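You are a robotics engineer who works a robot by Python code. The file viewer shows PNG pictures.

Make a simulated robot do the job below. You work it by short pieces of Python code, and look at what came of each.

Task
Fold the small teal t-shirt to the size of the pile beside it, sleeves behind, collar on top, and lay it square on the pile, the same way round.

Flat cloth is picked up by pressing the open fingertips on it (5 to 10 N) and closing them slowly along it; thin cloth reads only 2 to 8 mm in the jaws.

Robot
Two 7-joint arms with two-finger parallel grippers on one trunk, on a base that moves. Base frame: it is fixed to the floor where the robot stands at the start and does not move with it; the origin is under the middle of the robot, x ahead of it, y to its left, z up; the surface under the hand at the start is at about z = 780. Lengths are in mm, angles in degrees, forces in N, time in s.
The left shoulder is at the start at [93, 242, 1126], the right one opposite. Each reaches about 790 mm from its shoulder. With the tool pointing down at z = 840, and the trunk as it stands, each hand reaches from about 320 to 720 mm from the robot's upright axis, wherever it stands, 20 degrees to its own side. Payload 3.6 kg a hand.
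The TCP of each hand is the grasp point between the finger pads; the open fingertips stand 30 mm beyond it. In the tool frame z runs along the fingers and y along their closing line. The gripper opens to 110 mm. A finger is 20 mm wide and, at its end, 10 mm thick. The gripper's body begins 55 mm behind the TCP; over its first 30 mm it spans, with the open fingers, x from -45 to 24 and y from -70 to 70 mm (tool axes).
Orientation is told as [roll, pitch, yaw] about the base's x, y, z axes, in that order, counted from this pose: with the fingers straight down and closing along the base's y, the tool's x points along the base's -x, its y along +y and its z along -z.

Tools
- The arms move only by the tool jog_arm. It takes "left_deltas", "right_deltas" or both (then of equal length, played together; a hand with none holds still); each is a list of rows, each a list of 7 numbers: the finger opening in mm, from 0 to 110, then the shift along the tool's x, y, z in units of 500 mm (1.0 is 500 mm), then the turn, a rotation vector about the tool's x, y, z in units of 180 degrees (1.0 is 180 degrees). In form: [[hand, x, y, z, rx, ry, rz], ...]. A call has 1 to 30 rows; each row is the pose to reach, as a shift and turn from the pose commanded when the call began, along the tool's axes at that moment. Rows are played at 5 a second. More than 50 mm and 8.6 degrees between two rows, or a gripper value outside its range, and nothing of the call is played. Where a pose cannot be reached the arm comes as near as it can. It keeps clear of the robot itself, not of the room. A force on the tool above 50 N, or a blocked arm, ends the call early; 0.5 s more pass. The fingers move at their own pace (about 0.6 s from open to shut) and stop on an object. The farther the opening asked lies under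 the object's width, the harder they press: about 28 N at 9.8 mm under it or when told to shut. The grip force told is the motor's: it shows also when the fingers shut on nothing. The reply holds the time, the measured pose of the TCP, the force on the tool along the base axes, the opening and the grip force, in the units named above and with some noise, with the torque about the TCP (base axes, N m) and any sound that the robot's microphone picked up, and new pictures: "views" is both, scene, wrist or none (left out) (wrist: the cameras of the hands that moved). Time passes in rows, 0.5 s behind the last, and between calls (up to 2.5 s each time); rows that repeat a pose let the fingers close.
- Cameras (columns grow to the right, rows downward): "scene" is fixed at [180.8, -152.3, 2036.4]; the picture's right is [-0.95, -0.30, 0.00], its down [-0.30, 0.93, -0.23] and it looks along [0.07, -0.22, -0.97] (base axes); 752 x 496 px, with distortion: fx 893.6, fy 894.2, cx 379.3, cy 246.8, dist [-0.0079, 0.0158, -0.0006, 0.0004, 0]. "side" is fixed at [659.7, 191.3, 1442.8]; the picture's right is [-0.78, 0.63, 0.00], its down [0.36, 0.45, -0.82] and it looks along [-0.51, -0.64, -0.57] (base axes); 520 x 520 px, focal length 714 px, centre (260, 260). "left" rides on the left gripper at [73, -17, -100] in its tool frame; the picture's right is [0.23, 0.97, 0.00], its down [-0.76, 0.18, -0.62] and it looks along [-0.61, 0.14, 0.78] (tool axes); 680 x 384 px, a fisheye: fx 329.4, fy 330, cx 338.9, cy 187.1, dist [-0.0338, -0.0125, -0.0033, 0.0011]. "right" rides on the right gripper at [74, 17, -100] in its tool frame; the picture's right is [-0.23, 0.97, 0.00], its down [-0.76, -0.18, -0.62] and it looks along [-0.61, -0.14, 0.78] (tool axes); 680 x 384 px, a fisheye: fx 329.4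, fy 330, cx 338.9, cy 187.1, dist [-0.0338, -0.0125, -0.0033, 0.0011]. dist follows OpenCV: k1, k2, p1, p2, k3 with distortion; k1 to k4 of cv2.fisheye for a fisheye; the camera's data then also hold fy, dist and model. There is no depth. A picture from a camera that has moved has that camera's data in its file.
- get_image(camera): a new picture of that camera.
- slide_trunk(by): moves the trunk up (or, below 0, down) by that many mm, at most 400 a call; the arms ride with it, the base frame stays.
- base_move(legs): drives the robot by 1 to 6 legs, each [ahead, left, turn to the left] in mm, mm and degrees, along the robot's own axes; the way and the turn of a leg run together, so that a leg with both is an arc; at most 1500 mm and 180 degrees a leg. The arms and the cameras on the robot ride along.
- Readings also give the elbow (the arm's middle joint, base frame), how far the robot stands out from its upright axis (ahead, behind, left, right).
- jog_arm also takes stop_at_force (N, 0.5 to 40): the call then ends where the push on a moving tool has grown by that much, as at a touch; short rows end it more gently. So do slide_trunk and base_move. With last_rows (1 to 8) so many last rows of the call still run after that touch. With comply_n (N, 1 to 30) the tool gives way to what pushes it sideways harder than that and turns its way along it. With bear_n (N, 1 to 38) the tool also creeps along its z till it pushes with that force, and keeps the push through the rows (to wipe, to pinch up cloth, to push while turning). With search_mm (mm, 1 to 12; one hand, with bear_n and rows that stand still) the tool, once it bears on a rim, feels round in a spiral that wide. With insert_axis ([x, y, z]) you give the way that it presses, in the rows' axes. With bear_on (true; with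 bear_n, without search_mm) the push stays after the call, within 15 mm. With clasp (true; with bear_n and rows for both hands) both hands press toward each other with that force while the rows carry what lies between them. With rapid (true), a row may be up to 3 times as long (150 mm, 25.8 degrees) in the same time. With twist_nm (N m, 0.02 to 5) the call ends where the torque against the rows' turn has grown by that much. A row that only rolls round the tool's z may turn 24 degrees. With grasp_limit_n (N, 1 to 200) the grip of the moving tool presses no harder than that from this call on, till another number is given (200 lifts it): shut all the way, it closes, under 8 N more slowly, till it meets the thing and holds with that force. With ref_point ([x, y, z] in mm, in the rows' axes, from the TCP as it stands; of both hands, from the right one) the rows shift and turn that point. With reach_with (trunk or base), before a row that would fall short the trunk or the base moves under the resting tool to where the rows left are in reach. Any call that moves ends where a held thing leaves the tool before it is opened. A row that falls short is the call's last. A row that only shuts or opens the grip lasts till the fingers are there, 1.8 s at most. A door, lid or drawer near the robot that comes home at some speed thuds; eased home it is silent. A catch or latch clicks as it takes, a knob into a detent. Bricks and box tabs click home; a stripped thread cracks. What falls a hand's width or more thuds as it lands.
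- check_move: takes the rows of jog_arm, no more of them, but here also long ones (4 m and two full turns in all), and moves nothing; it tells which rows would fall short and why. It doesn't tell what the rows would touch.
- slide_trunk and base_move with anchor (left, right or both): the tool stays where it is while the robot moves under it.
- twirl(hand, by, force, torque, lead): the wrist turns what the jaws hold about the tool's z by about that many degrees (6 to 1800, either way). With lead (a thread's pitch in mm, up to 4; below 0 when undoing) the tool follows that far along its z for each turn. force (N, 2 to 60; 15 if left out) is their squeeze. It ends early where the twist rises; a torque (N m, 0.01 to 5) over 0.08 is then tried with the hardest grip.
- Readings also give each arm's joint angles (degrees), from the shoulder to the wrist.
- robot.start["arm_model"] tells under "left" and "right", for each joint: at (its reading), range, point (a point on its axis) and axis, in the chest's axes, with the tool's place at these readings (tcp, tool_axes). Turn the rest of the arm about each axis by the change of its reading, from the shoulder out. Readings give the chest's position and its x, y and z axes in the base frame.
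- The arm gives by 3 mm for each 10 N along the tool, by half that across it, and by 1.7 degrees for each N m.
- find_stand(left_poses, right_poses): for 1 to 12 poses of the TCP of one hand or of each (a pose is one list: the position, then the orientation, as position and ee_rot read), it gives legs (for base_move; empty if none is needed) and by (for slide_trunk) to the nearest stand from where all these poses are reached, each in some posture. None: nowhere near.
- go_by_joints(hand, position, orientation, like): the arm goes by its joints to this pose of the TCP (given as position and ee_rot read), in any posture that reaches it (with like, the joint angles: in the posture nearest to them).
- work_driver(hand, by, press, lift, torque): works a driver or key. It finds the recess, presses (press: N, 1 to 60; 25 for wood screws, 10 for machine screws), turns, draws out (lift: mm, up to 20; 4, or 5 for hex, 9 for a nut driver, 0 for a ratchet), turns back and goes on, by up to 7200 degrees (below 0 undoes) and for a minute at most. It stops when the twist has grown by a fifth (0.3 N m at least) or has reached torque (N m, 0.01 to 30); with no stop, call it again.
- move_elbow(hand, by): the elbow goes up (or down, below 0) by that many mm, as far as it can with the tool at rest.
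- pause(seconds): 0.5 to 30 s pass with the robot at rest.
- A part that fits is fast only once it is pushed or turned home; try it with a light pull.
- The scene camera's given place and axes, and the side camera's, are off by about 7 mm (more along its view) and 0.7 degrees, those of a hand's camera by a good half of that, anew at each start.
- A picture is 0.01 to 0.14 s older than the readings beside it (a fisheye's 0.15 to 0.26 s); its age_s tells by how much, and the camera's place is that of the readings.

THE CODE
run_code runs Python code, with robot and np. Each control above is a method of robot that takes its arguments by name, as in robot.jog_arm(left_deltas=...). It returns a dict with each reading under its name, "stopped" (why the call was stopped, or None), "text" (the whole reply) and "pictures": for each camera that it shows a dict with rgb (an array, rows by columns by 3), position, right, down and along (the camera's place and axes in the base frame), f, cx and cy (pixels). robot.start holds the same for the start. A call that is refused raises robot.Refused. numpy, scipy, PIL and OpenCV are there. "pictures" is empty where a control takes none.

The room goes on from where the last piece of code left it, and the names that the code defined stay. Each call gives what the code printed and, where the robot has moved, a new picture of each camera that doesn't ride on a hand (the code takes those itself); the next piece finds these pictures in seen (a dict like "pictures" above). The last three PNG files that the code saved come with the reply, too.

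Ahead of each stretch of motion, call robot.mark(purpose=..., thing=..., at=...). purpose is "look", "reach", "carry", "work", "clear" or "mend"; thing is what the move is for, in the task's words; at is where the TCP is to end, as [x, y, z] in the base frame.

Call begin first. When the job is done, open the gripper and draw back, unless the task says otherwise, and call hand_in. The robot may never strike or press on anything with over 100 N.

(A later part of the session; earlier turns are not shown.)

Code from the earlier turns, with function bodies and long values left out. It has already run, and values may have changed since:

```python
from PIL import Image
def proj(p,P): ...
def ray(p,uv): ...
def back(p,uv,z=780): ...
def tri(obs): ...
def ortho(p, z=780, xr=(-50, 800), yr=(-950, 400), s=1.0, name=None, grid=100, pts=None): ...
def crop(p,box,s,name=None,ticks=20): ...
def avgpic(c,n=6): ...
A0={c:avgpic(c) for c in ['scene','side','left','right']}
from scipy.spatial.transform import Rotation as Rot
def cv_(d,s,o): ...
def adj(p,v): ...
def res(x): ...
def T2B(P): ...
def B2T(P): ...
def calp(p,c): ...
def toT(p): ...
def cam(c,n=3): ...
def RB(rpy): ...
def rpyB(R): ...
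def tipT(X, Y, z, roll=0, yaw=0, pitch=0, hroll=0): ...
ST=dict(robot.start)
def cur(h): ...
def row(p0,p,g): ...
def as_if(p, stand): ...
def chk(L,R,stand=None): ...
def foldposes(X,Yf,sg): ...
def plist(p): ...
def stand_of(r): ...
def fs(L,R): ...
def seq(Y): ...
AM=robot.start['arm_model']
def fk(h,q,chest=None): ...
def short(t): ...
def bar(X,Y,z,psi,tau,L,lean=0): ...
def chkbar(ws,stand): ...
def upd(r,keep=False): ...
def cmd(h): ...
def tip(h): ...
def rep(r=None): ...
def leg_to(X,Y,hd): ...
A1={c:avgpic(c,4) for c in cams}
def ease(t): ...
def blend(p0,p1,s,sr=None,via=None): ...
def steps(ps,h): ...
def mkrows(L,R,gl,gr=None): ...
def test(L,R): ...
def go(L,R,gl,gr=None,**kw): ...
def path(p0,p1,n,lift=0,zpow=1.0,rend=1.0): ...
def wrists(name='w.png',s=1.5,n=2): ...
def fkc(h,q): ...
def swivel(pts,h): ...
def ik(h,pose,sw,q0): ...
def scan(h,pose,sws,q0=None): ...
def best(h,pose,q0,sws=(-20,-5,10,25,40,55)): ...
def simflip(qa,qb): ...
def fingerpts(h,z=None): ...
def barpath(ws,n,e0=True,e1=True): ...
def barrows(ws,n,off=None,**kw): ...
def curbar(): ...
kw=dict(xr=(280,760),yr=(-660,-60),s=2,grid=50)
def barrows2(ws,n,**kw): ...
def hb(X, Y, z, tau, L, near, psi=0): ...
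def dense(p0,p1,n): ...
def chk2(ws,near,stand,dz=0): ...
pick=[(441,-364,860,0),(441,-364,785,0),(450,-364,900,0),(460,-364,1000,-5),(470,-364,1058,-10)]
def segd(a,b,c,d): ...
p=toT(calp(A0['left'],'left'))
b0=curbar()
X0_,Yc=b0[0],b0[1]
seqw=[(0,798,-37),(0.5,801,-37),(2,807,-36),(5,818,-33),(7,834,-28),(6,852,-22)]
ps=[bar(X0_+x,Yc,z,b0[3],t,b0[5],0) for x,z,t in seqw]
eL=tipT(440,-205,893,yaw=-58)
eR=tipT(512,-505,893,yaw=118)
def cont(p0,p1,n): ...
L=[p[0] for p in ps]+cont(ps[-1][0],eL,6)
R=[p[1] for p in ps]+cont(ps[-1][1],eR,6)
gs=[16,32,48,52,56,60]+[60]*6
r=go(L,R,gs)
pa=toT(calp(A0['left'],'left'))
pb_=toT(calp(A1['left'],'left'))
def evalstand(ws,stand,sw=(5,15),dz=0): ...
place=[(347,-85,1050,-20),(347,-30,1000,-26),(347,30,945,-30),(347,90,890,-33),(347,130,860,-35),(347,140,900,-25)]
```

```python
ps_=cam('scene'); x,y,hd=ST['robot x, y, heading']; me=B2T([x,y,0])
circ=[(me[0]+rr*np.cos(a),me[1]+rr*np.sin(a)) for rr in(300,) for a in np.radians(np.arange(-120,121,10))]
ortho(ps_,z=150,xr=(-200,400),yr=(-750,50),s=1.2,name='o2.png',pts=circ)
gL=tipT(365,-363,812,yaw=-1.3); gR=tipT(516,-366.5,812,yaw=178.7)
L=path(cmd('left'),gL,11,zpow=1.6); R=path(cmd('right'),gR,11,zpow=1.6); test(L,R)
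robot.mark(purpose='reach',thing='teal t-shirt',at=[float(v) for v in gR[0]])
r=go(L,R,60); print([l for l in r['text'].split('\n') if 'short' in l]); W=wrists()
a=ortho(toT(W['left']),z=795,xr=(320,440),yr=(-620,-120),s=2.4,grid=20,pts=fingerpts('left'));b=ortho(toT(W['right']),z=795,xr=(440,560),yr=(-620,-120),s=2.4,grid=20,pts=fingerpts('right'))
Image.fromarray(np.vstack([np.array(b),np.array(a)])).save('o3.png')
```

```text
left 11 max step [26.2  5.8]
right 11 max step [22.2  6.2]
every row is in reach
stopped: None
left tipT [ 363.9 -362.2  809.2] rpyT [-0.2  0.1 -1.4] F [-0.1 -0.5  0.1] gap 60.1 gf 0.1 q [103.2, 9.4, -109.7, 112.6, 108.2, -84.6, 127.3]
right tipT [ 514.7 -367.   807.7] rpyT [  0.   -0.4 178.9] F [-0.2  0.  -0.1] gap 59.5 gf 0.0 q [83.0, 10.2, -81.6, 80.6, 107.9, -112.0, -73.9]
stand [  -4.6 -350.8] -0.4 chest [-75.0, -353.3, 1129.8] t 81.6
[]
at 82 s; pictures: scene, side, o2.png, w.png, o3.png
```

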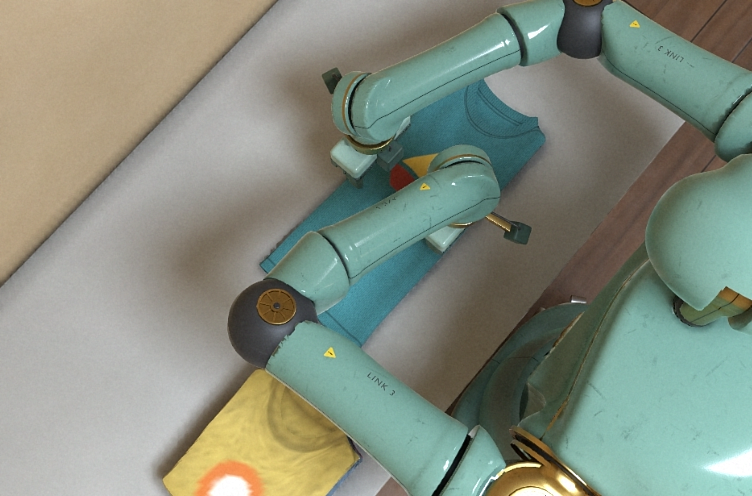

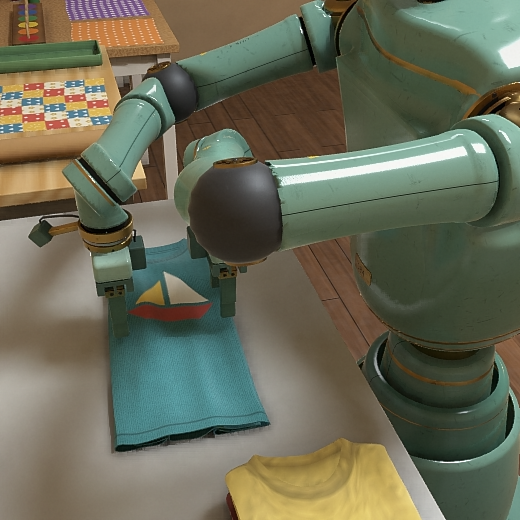

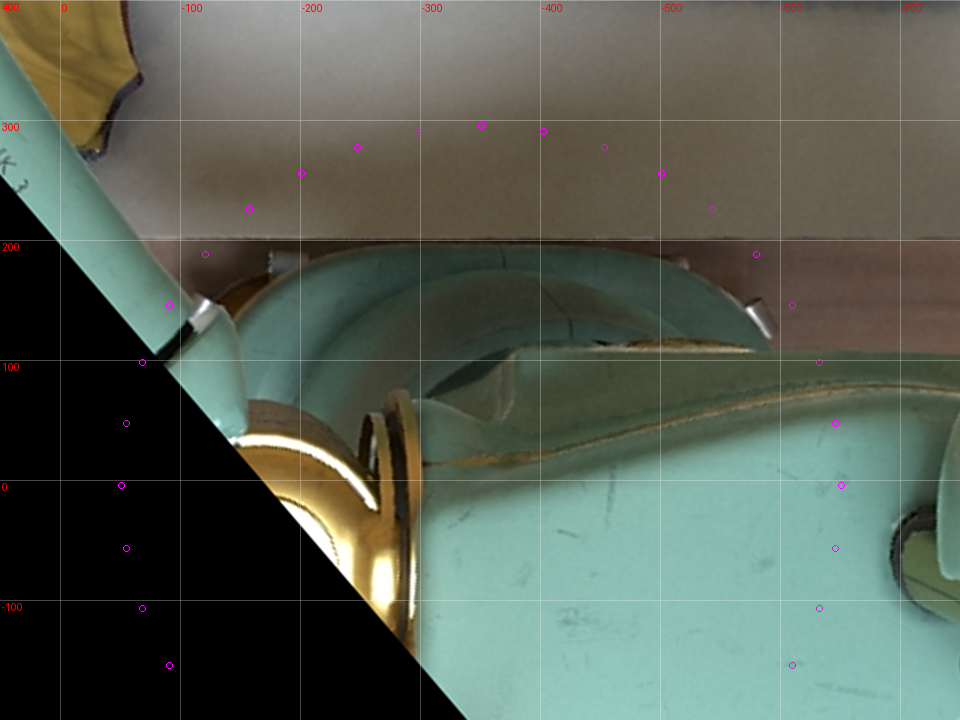

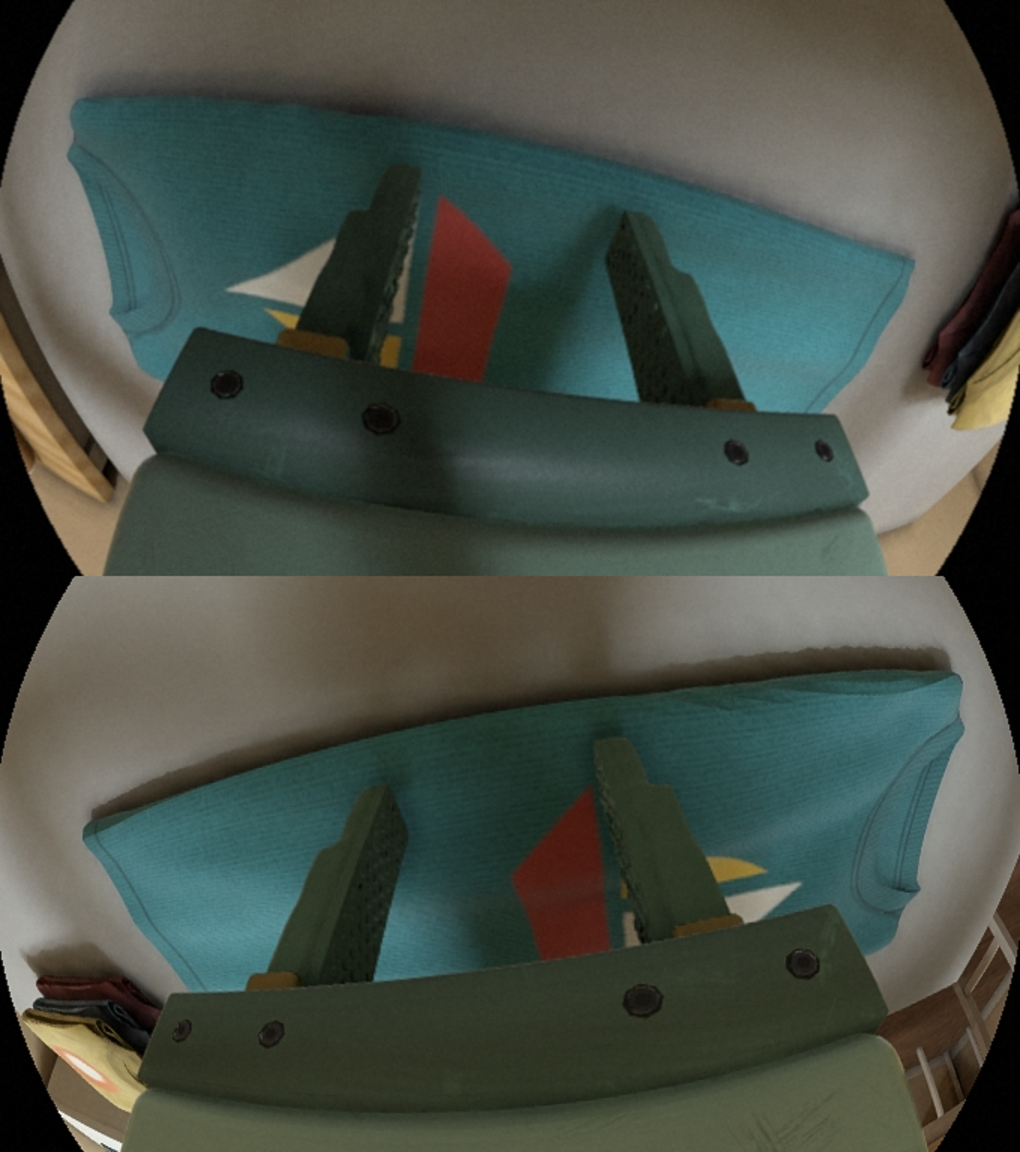

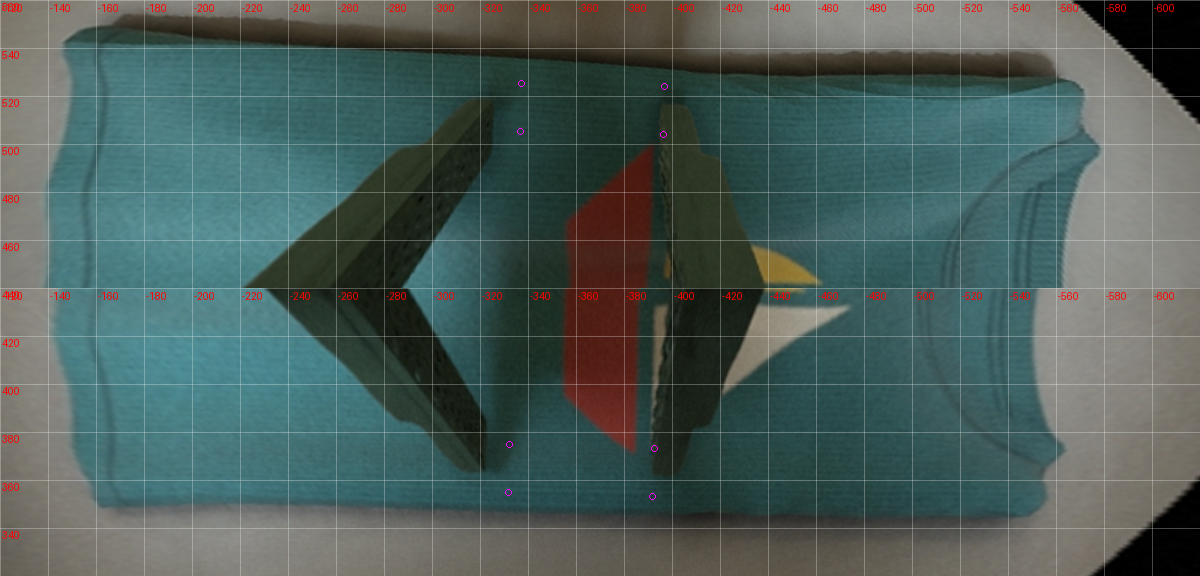

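```python
gL=tipT(362.5,-360.5,792,yaw=-1.3); gR=tipT(517,-362.5,794,yaw=178.7)
L=path(cmd('left'),gL,3)+[gL]*7; R=path(cmd('right'),gR,3)+[gR]*7
robot.mark(purpose='reach',thing='teal t-shirt',at=[float(v) for v in gR[0]-[0,0,9]])
r=go(L,R,60,bear_n=8)
if min(ST['left_force'][2],ST['right_force'][2])>5:
    gs=[56,52,48,44,40,36,32,28,24,20,16,0,0,0]
    # a trace of shift keeps the rows at their own pace
    ds=[0.05*(i%2) for i in range(len(gs))]
    robot.mark(purpose='work',thing='teal t-shirt',at=[float(v) for v in cur('right')[0]])
    rows=[[g,0,0,0,0,0,0] for g in gs]
    r=robot.jog_arm(left_deltas=rows,right_deltas=rows,bear_n=8); upd(r); rep(r)
W=wrists()
```

```text
stopped: None
left tipT [ 361.3 -360.5  779.8] rpyT [-0.  -0.1 -1.6] F [-0.   1.1  8.8] gap 60.1 gf 0.2 q [99.5, 9.0, -112.0, 111.1, 103.3, -83.0, 127.0]
right tipT [ 517.2 -362.1  783.3] rpyT [ 2.000e-01 -1.000e-01  1.784e+02] F [-0.8 -2.   8.3] gap 59.5 gf 0.2 q [80.3, 8.4, -82.0, 77.0, 103.6, -109.4, -76.3]
stand [  -4.6 -350.8] -0.4 chest [-76.1, -353.0, 1130.0] t 83.8
stopped: None
left tipT [ 361.6 -360.5  780.2] rpyT [-0.4 -0.4 -1.3] F [ 0.7 -0.4  8.6] gap 7.4 gf 20.9 q [99.6, 9.3, -112.1, 111.5, 102.6, -82.6, 127.5]
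right tipT [ 516.9 -361.5  783.5] rpyT [  0.2  -0.3 178.6] F [-1.9 -0.5  8. ] gap 6.5 gf 22.7 q [80.4, 8.3, -81.9, 76.9, 103.9, -109.6, -76.5]
stand [  -4.6 -350.8] -0.4 chest [-75.9, -352.9, 1130.0] t 88.1
at 88 s; pictures: scene, side, w.png
```

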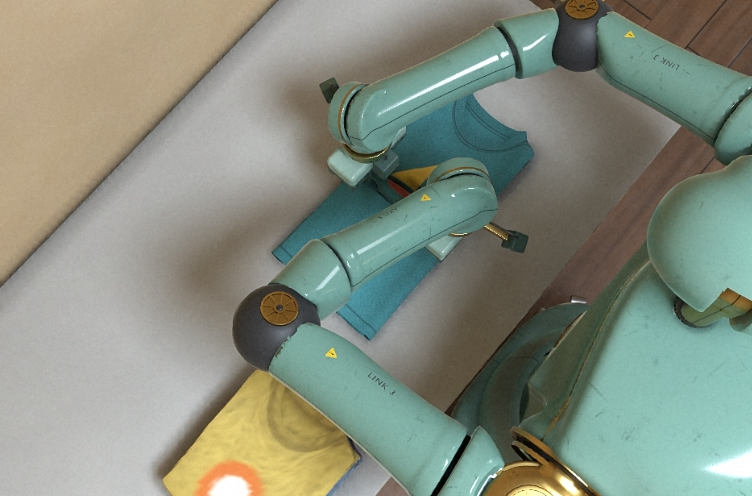

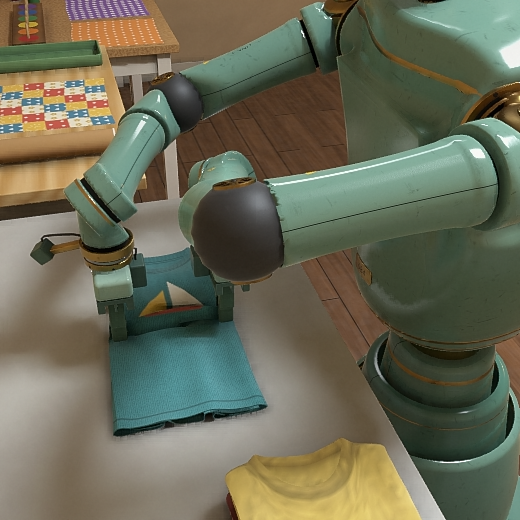

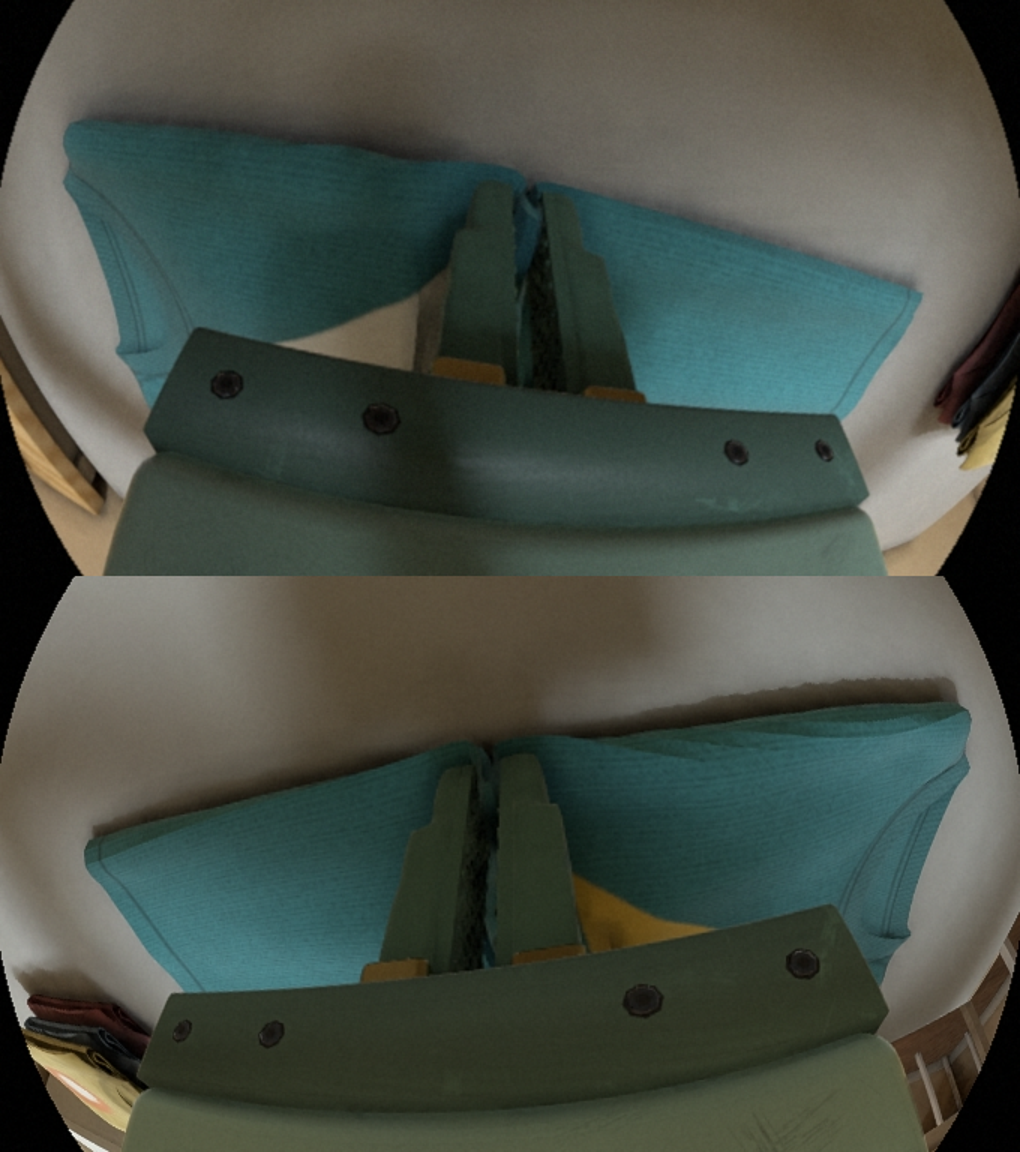

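```python
ortho(toT(calp(A1['scene'],'scene')),z=836,xr=(220,480),yr=(-110,190),s=3,grid=20,name='o1.png')
ortho(toT(calp(A0['left'],'left')),z=837,xr=(220,480),yr=(-110,190),s=3,grid=20,name='o2.png')
place=[(347,-88,1032,-24),(347,-30,992,-27),(347,30,940,-30),(347,90,886,-33),(347,130,858,-34),(347,140,890,-28),(347,140,940,-15)]
for dz in(0,60):
    for s in [(-90,-25,25),(-90,-25,28),(-75,-25,28),(-100,-25,27),(-80,-30,31)]: print(dz,s,evalstand(place,s,(-8,12),dz),'|',chk2(place,'left',s,dz)[:110])
```

```text
0 (-90, -25, 25) 11(j2)/-4(j5)  24(j2)/-1(j5)  33(j4)/6(j5)  31(j4)/12(j5)  33(j4)/16(j2)  31(j4)/16(j5)  31(j4)/20(j5) | every row is in reach
0 (-90, -25, 28) 7(j2)/-5(j5)  20(j2)/-1(j5)  33(j2)/6(j5)  35(j4)/12(j5)  36(j4)/15(j5)  34(j4)/16(j5)  34(j4)/20(j5) | every row is in reach
0 (-75, -25, 28) 8(j2)/-6(j5)  21(j2)/-2(j5)  32(j4)/5(j5)  31(j4)/11(j5)  32(j4)/14(j5)  30(j4)/15(j5)  30(j4)/19(j5) | every row is in reach
0 (-100, -25, 27) 8(j2)/-4(j5)  21(j2)/0(j5)  33(j2)/6(j5)  36(j4)/12(j5)  37(j4)/17(j5)  35(j4)/17(j5)  35(j4)/20(j5) | every row is in reach
0 (-80, -30, 31) 6(j2)/-6(j5)  18(j2)/-2(j5)  31(j2)/5(j5)  35(j4)/11(j5)  37(j4)/14(j5)  35(j4)/15(j5)  35(j4)/19(j5) | every row is in reach
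60 (-90, -25, 25) 12(j2)/10(j5)  25(j2)/13(j5)  34(j4)/18(j5)  35(j4)/23(j5)  37(j4)/13(j2)  34(j4)/18(j2)  31(j4)/28(j5) | every row is in reach
60 (-90, -25, 28) 9(j2)/10(j5)  21(j2)/13(j5)  33(j2)/18(j5)  38(j4)/23(j5)  40(j4)/19(j2)  37(j4)/24(j2)  34(j4)/28(j5) | every row is in reach
60 (-75, -25, 28) 9(j2)/9(j5)  22(j2)/12(j5)  33(j4)/17(j5)  34(j4)/22(j5)  37(j4)/20(j2)  33(j4)/24(j5)  30(j4)/28(j5) | every row is in reach
60 (-100, -25, 27) 9(j2)/11(j5)  22(j2)/14(j5)  34(j2)/19(j5)  39(j4)/24(j5)  42(j4)/16(j2)  38(j4)/22(j2)  36(j4)/28(j5) | every row is in reach
60 (-80, -30, 31) 7(j2)/9(j5)  19(j2)/12(j5)  31(j2)/18(j5)  39(j4)/22(j5)  41(j4)/24(j5)  38(j4)/24(j5)  35(j4)/28(j5) | every row is in reach
at 88 s; pictures: scene, side, o1.png, o2.png
```

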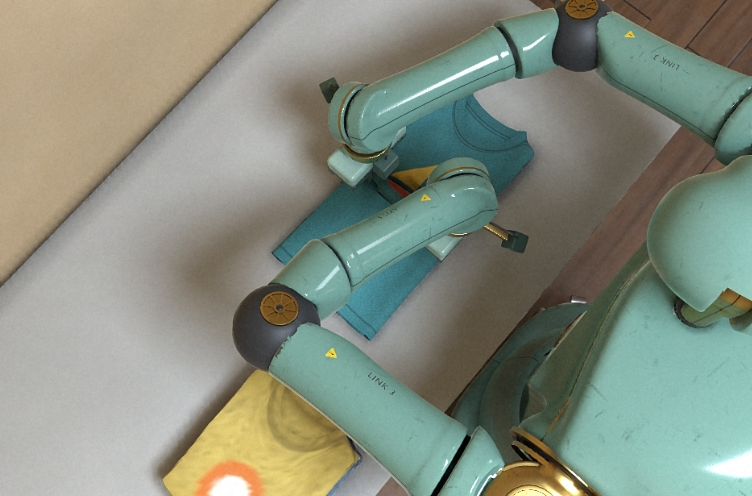

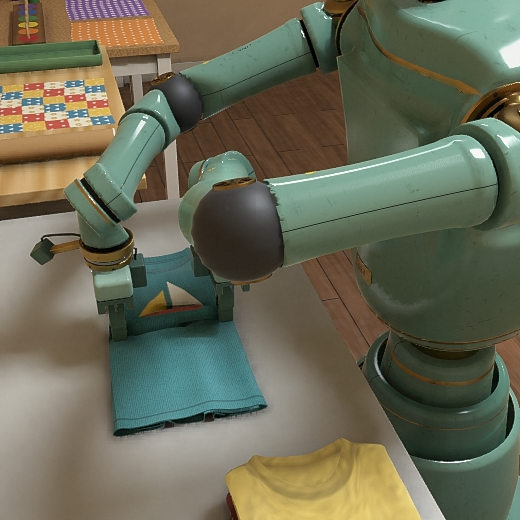

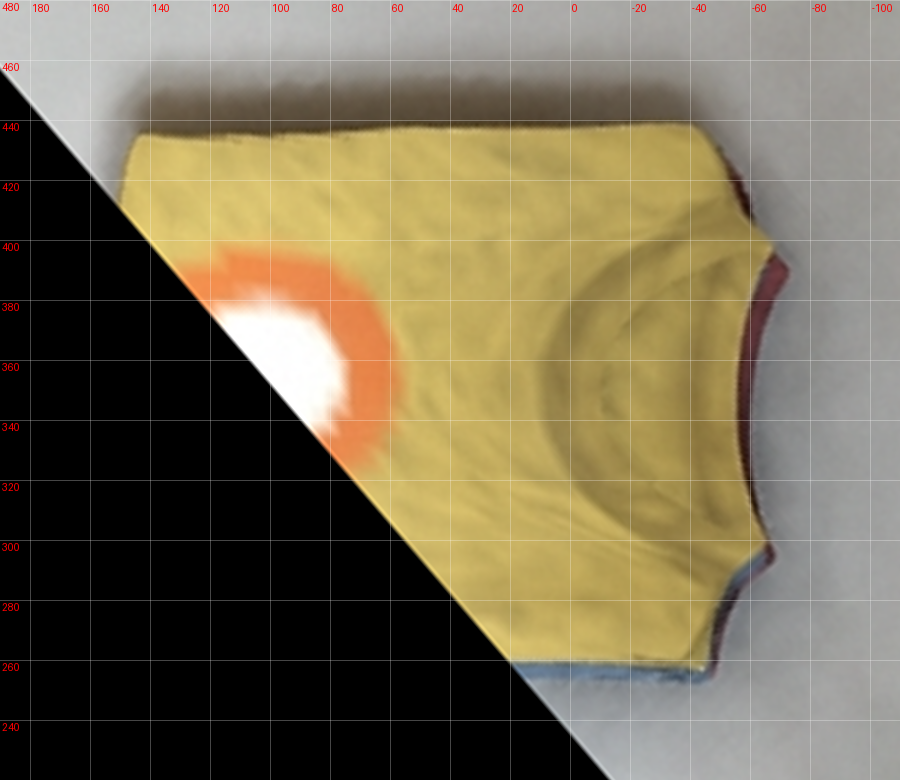

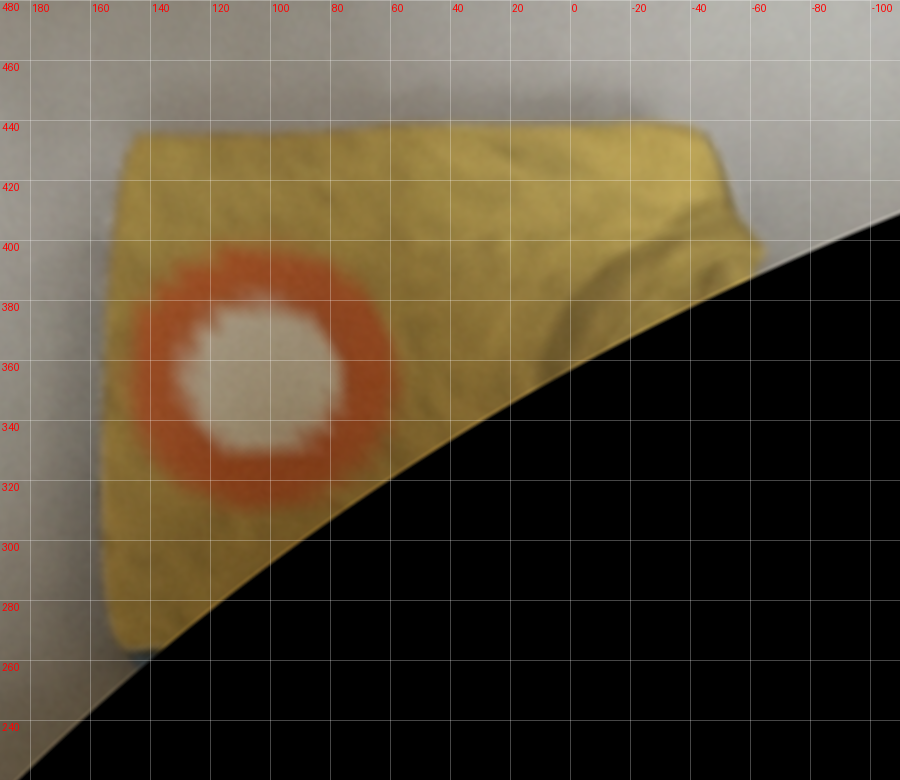

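```python
robot.mark(purpose='work',thing='teal t-shirt',at=[float(v) for v in cur('right')[0]+[0,0,60]])
r=robot.slide_trunk(by=60); upd(r); rep(r); print(ST['chest axes'])
b0=curbar(); print(np.round(b0,1)); L3=b0[5]; W=wrists()
```

```text
stopped: None
left tipT [ 361.7 -359.7  836.2] rpyT [-0.3  0.  -1.3] F [-0.1 -0.3  0.1] gap 6.8 gf 20.2 q [102.1, 6.4, -118.9, 107.1, 104.9, -72.3, 120.3]
right tipT [ 517.8 -362.5  838.8] rpyT [  0.3   0.2 178.6] F [-0.1  0.1  0. ] gap 6.5 gf 22.6 q [75.2, 6.0, -78.8, 70.4, 100.7, -109.8, -81.4]
stand [  -4.6 -350.8] -0.4 chest [-94.3, -344.8, 1191.5] t 89.4
[[0.9077, -0.394, -0.1443], [0.3982, 0.9173, 0.0], [0.1324, -0.0575, 0.9895]]
[ 4.398e+02 -3.611e+02  8.375e+02 -1.000e+00 -3.000e-01  1.561e+02
  0.000e+00]
at 90 s; pictures: scene, side, w.png
```

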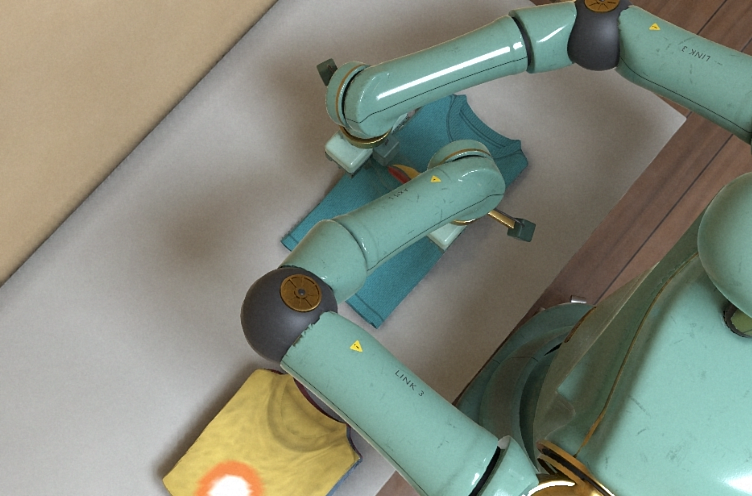

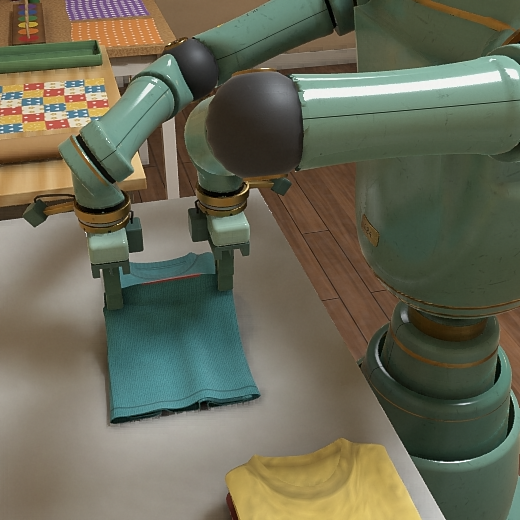

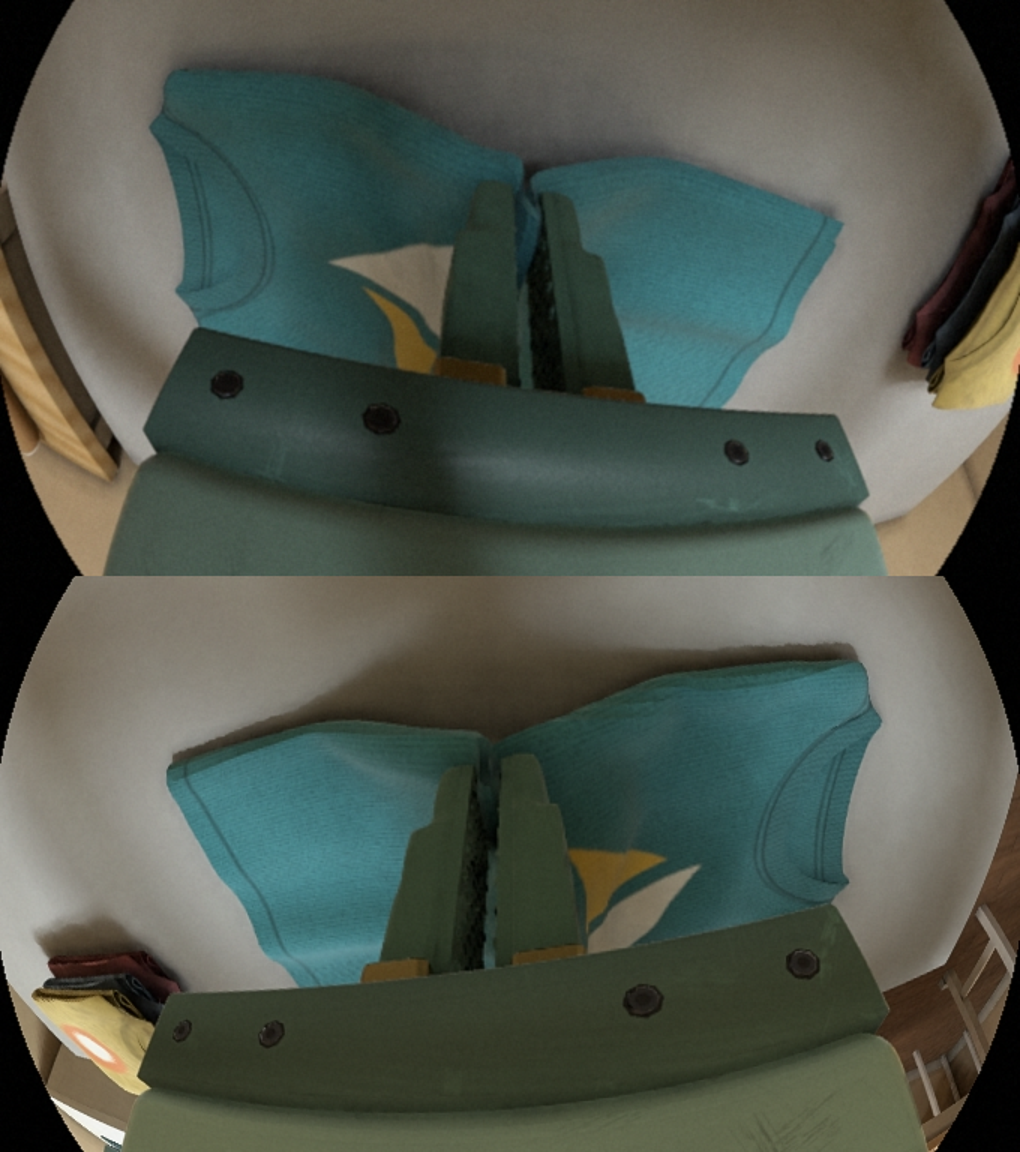

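```python
for s in [(-85,-28,27),(-68,-22,27),(-65,-22,29),(-55,-22,28)]: print(s,evalstand(place,s,(-8,12),0))
SP=(-66,-22,28)
def rel_here(X,Y,psi,stand):
    x,y,hd=ST['robot x, y, heading']; me=B2T([x,y,0]); d=hd+23.1-stand[2]
    v=Rot.from_euler('z',d,degrees=True).apply([X-stand[0],Y-stand[1],0]); return me[0]+v[0],me[1]+v[1],psi+d
Xe,Ye,pe=rel_here(352,-95,0,SP); print(Xe,Ye,pe)
wsL=[(b0[0],b0[1],b0[2],b0[3],0,L3,0),(437,-405,895,-1.5,-3,L3,0),(425,-465,962,-4,-8,L3,0),(392,-540,1012,-14,-16,L3,0),(Xe,Ye,1033,pe,-23,L3,0)]
L,R=barrows(wsL,20)
pp=[hb(X,Y,z,t,L3,'left') for X,Y,z,t in place]
test(L+[as_if(p[0],SP) for p in pp],R+[as_if(p[1],SP) for p in pp])
```

```text
(-85, -28, 27) 12(j2)/11(j5)  24(j2)/14(j5)  35(j2)/19(j5)  40(j4)/24(j5)  43(j4)/11(j2)  39(j4)/18(j2)  36(j4)/28(j5)
(-68, -22, 27) 11(j2)/10(j5)  24(j2)/14(j5)  35(j4)/18(j5)  36(j4)/23(j5)  39(j4)/16(j2)  35(j4)/21(j2)  32(j4)/28(j5)
(-65, -22, 29) 9(j2)/10(j5)  22(j2)/13(j5)  34(j2)/18(j5)  37(j4)/22(j5)  40(j4)/20(j2)  36(j4)/24(j2)  33(j4)/28(j5)
(-55, -22, 28) 11(j2)/9(j5)  23(j2)/13(j5)  33(j4)/18(j5)  34(j4)/22(j5)  37(j4)/18(j2)  33(j4)/23(j2)  30(j4)/28(j5)
328.35084644424387 -613.8686205472289 -28.4
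left 27 max step [82.3 13. ]
right 27 max step [82.3 13. ]
every row is in reach
at 90 s; pictures: scene, side
```

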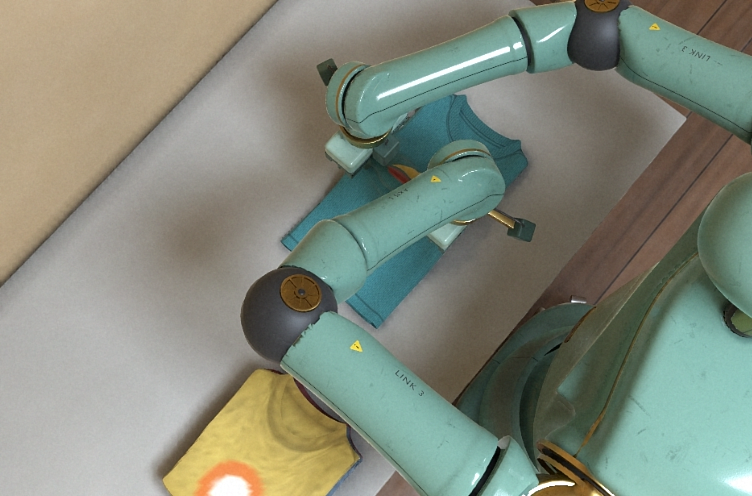

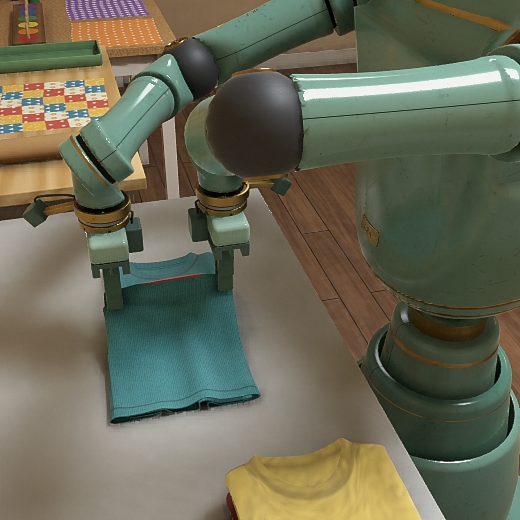

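```python
print(steps(L,'left'),steps(R,'right'))
robot.mark(purpose='work',thing='teal t-shirt',at=[float(v) for v in R[-1][0]])
r=go(L,R,0); print([l for l in r['text'].split('\n') if 'short' in l]); W=wrists()
crop(avgpic('side'),(100,40,380,320),4,'c1.png');
```

```text
(np.float64(24.177851011357898), np.float64(2.871316805618672)) (np.float64(24.58155291490021), np.float64(2.871316805618672))
stopped: None
left tipT [ 259.  -577.  1033.7] rpyT [-22.9   0.2 -28.6] F [-0.4 -0.6 -0.2] gap 6.8 gf 19.7 q [109.4, -14.0, -89.3, 93.2, 127.2, -76.8, 99.2]
right tipT [ 396.1 -650.8 1034. ] rpyT [ 22.8  -0.3 151.6] F [ 0.1  0.1 -0.2] gap 6.2 gf 21.7 q [121.2, 49.1, -108.6, 114.4, 153.3, -134.3, -40.1]
stand [  -4.6 -350.8] -0.4 chest [-94.5, -345.1, 1189.8] t 94.2
[]
at 95 s; pictures: scene, side, w.png, c1.png
```

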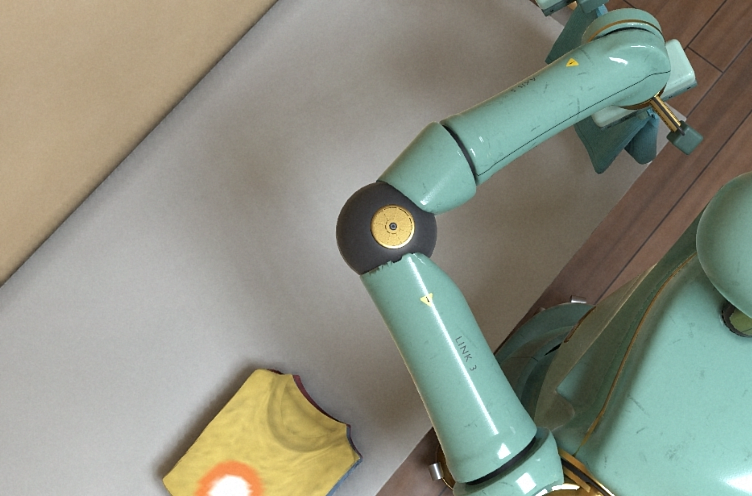

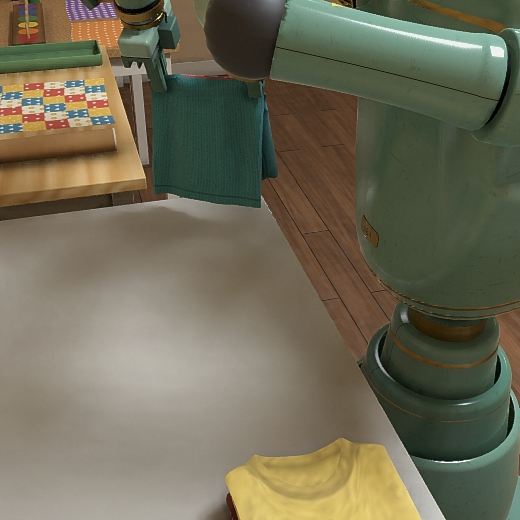

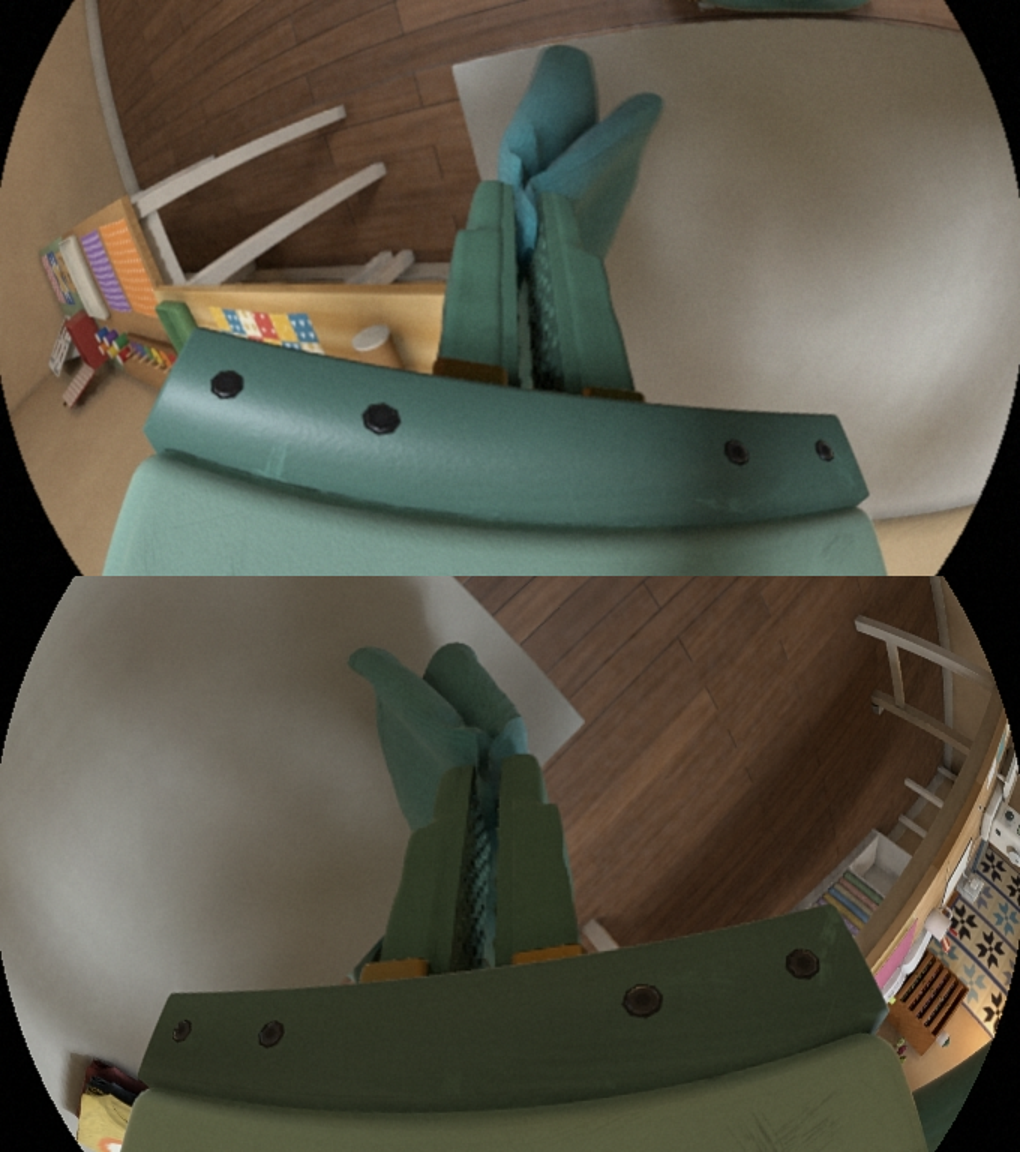

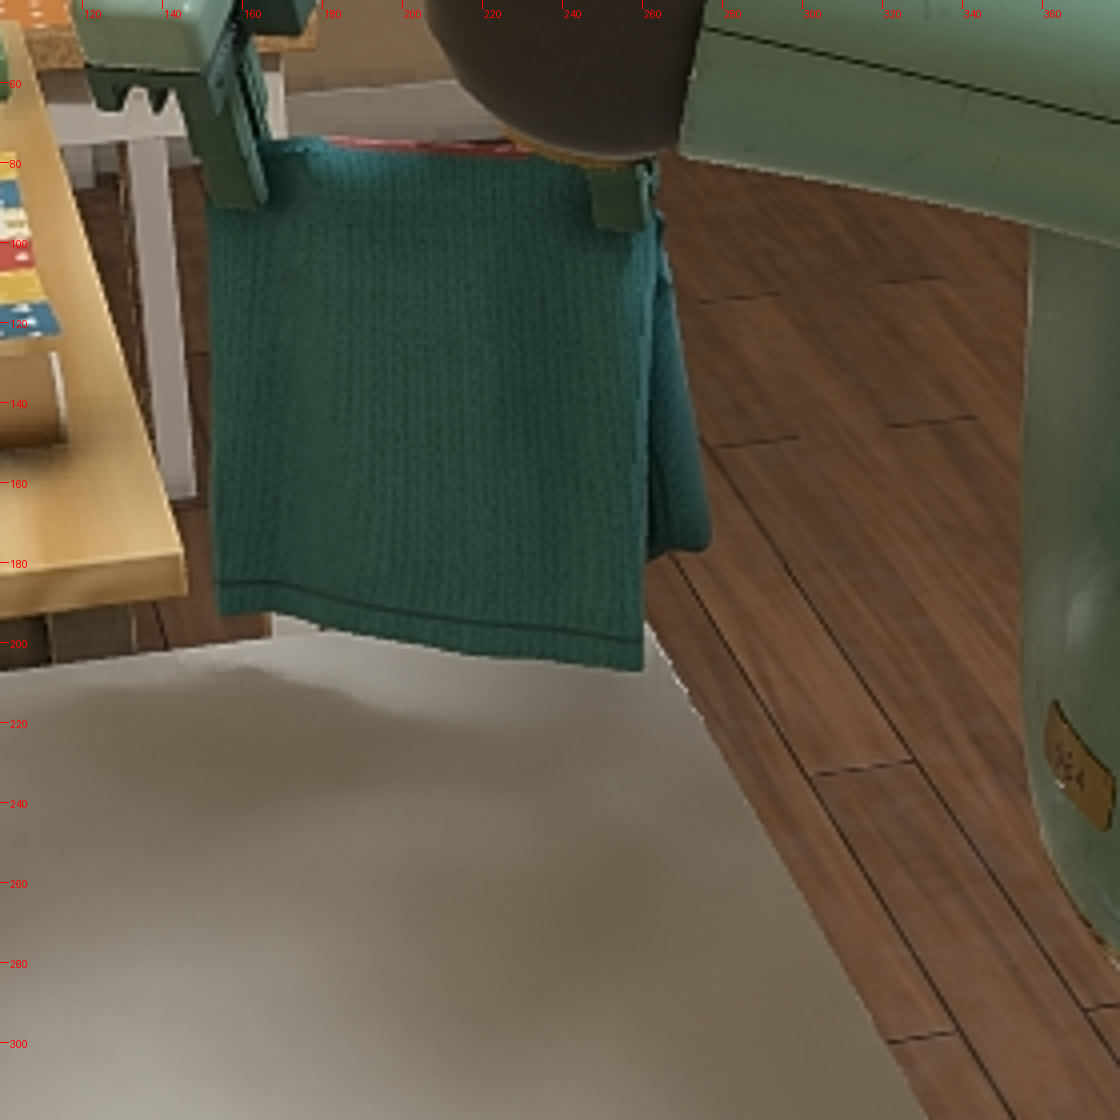

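```python
sd=cam('side'); wl=toT(calp(W['left'],'left')); wr=toT(calp(W['right'],'right')); b1=curbar(); print(np.round(b1,1))
def inbar(P): return np.round(Rot.from_euler('z',-b1[3],degrees=True).apply(P-np.array(b1[:3])),1)
for nm,obs in(('hem near',[(sd,(260,206.5)),(wl,(438,65))]),('hem far',[(sd,(154.5,192.5)),(wr,(236,55))]),('shoulder near',[(sd,(276,176)),(wl,(372,32))])):
    P,e=tri(obs); print(nm,np.round(P),inbar(P),e)
```

```text
[ 327.6 -613.9 1033.9  -28.3  -22.9  155.7    0. ]
hem near [ 257. -556.  847.] [ -89.2   17.3 -186.8] [array([-0.7, -0.2]), array([ 0.3, -1.1])]
hem far [ 421. -646.  848.] [  97.4   16.5 -186.2] [array([-1.5,  0.4]), array([2. , 1.7])]
shoulder near [ 215. -607.  873.] [-102.5  -46.9 -161.2] [array([-0.7, -0.1]), array([ 0.2, -1.2])]
at 95 s; pictures: none, as the robot has not moved
```

```python
lg=leg_to(*SP); print(lg)
robot.mark(purpose='carry',thing='teal t-shirt',at=[float(v) for v in hb(352,-95,1034,-23,L3,'left')[1][0]])
r=robot.base_move(legs=[lg]); upd(r); rep(r); b1=curbar(); print(np.round(b1,1)); W=wrists()
```

```text
[19.02775454191597, 337.43563016443557, 28.4]
stopped: None
left tipT [ 270.7  -93.7 1033.5] rpyT [-22.9   0.1  -0. ] F [-0.1 -0.4 -0.7] gap 6.8 gf 19.4 q [109.4, -14.1, -89.3, 93.1, 127.1, -76.8, 99.1]
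right tipT [ 426.3  -92.3 1034.1] rpyT [  22.9   -0.3 -179.8] F [-0.4 -0.2 -0.5] gap 6.2 gf 22.5 q [121.1, 49.1, -108.7, 114.4, 153.2, -134.3, -39.9]
stand [-70.9 -26.3] 28.7 chest [-19.0, 8.3, 1189.4] t 97.7
[ 3.4850e+02 -9.3000e+01  1.0338e+03  5.0000e-01 -2.2900e+01  1.5560e+02
  0.0000e+00]
at 99 s; pictures: scene, side, w.png
```

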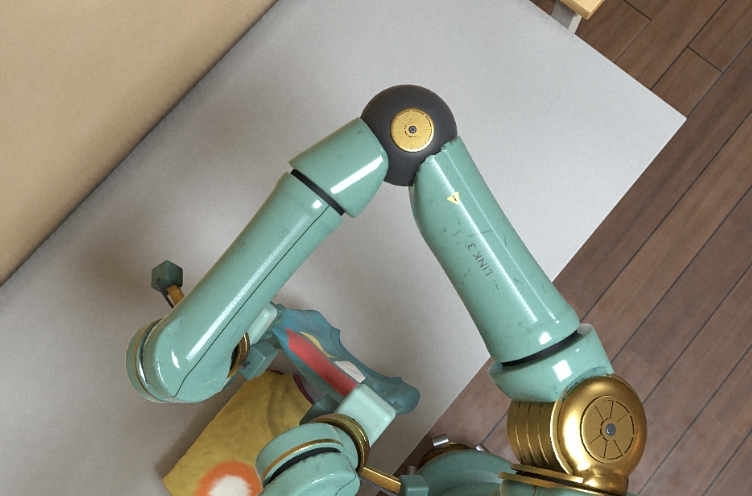

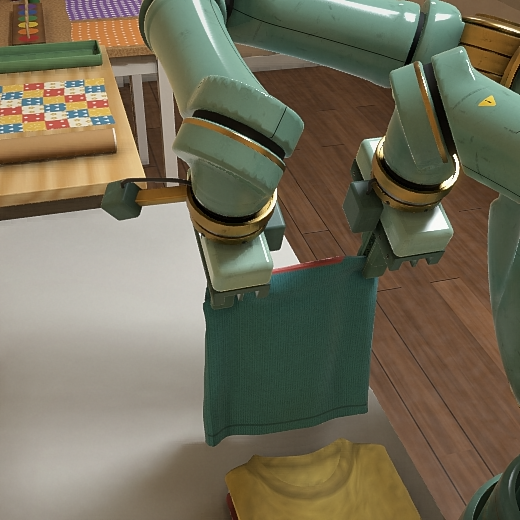

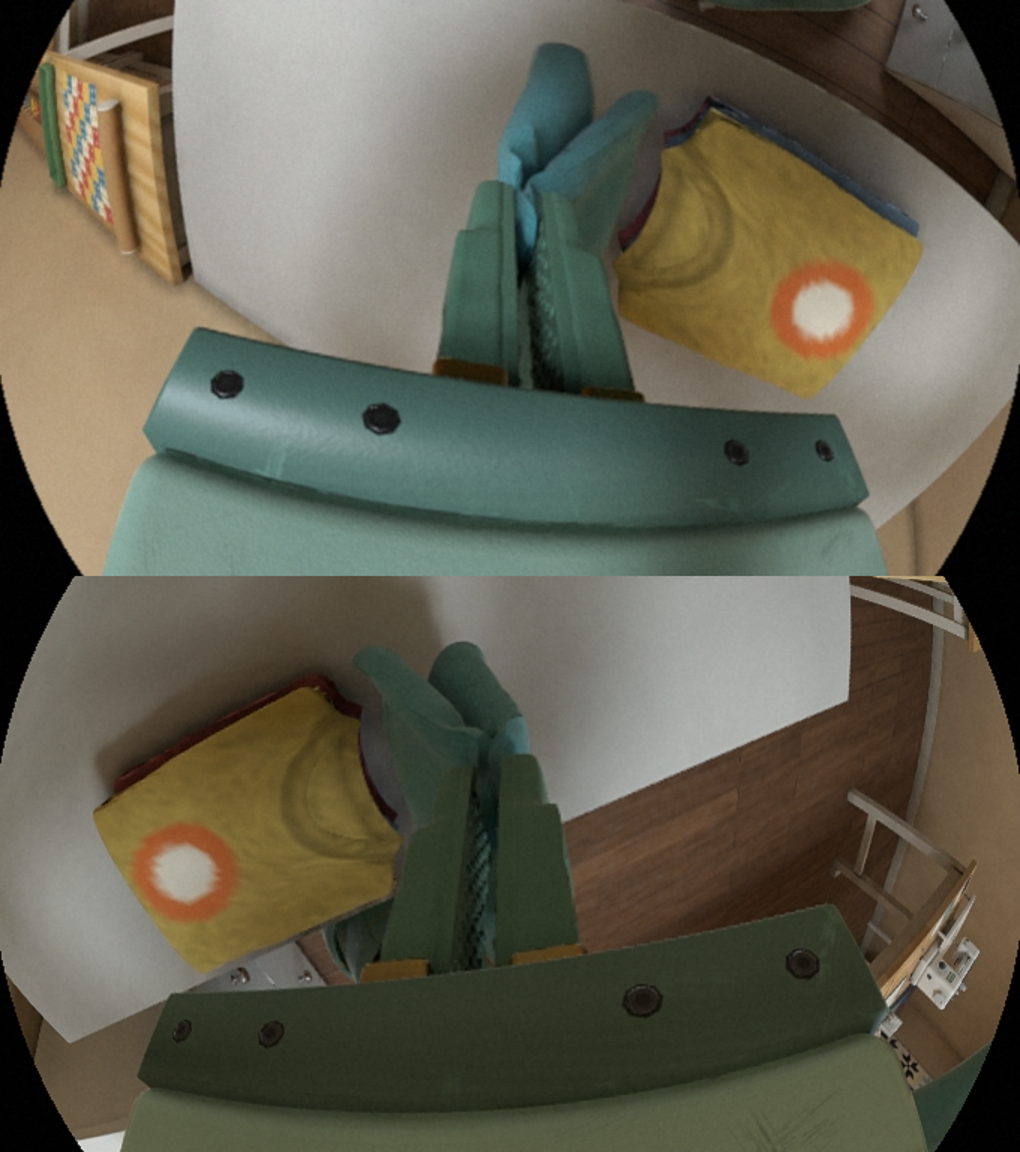

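```python
sd=cam('side'); sc=cam('scene'); wl=toT(calp(W['left'],'left')); wr=toT(calp(W['right'],'right'))
for nm,obs in(('hem near',[(sd,(367.5,412.5)),(wl,(435,63))]),('hem far',[(sd,(209,445)),(wr,(239,52))]),('pile bf',[(wl,(808/1.5,397/1.5)),(wr,(96/1.5,(815-576)/1.5))]),('pile bn',[(wl,(921/1.5,243/1.5)),(wr,(203/1.5,(974-576)/1.5))]),('dot',[(wl,(822/1.5,310/1.5)),(wr,(184/1.5,(873-576)/1.5))])):
    P,e=tri(obs); print(nm,np.round(P),e)
ortho(sc,z=1045,xr=(220,480),yr=(-200,60),s=3,grid=20,name='o1.png',pts=[tip('left'),tip('right')])
a=ortho(wl,z=837,xr=(220,480),yr=(-110,190),s=2,grid=20);b=ortho(wr,z=837,xr=(220,480),yr=(-110,190),s=2,grid=20)
Image.fromarray(np.hstack([np.array(a),np.array(b)])).save('o2.png')
Xp=345
wsP=[(b1[0],b1[1],b1[2],b1[3],b1[4],L3,0),(Xp+2,-87,1015,0,-23,L3,0),(Xp,-50,999,0,-25,L3,0),(Xp,0,974,0,-28,L3,0),(Xp,50,938,0,-31,L3,0),(Xp,95,895,0,-33,L3,0),(Xp,126,864,0,-35,L3,0)]
L,R=barrows(wsP,26); test(L,R)
```

```text
hem near [261. -81. 845.] [array([0., 0.]), array([ 0., -0.])]
hem far [448. -80. 846.] [array([-2.3,  0.8]), array([0.9, 2.4])]
pile bf [435. 147. 834.] [array([-0.3, -0.3]), array([-0.4,  0.3])]
pile bn [265. 151. 834.] [array([0.3, 0.3]), array([ 0.3, -0.3])]
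dot [356. 106. 831.] [array([0., 0.]), array([-0., -0.])]
left 26 max step [14.4  0.8]
right 26 max step [14.4  0.8]
every row is in reach
at 99 s; pictures: scene, side, o1.png, o2.png
```

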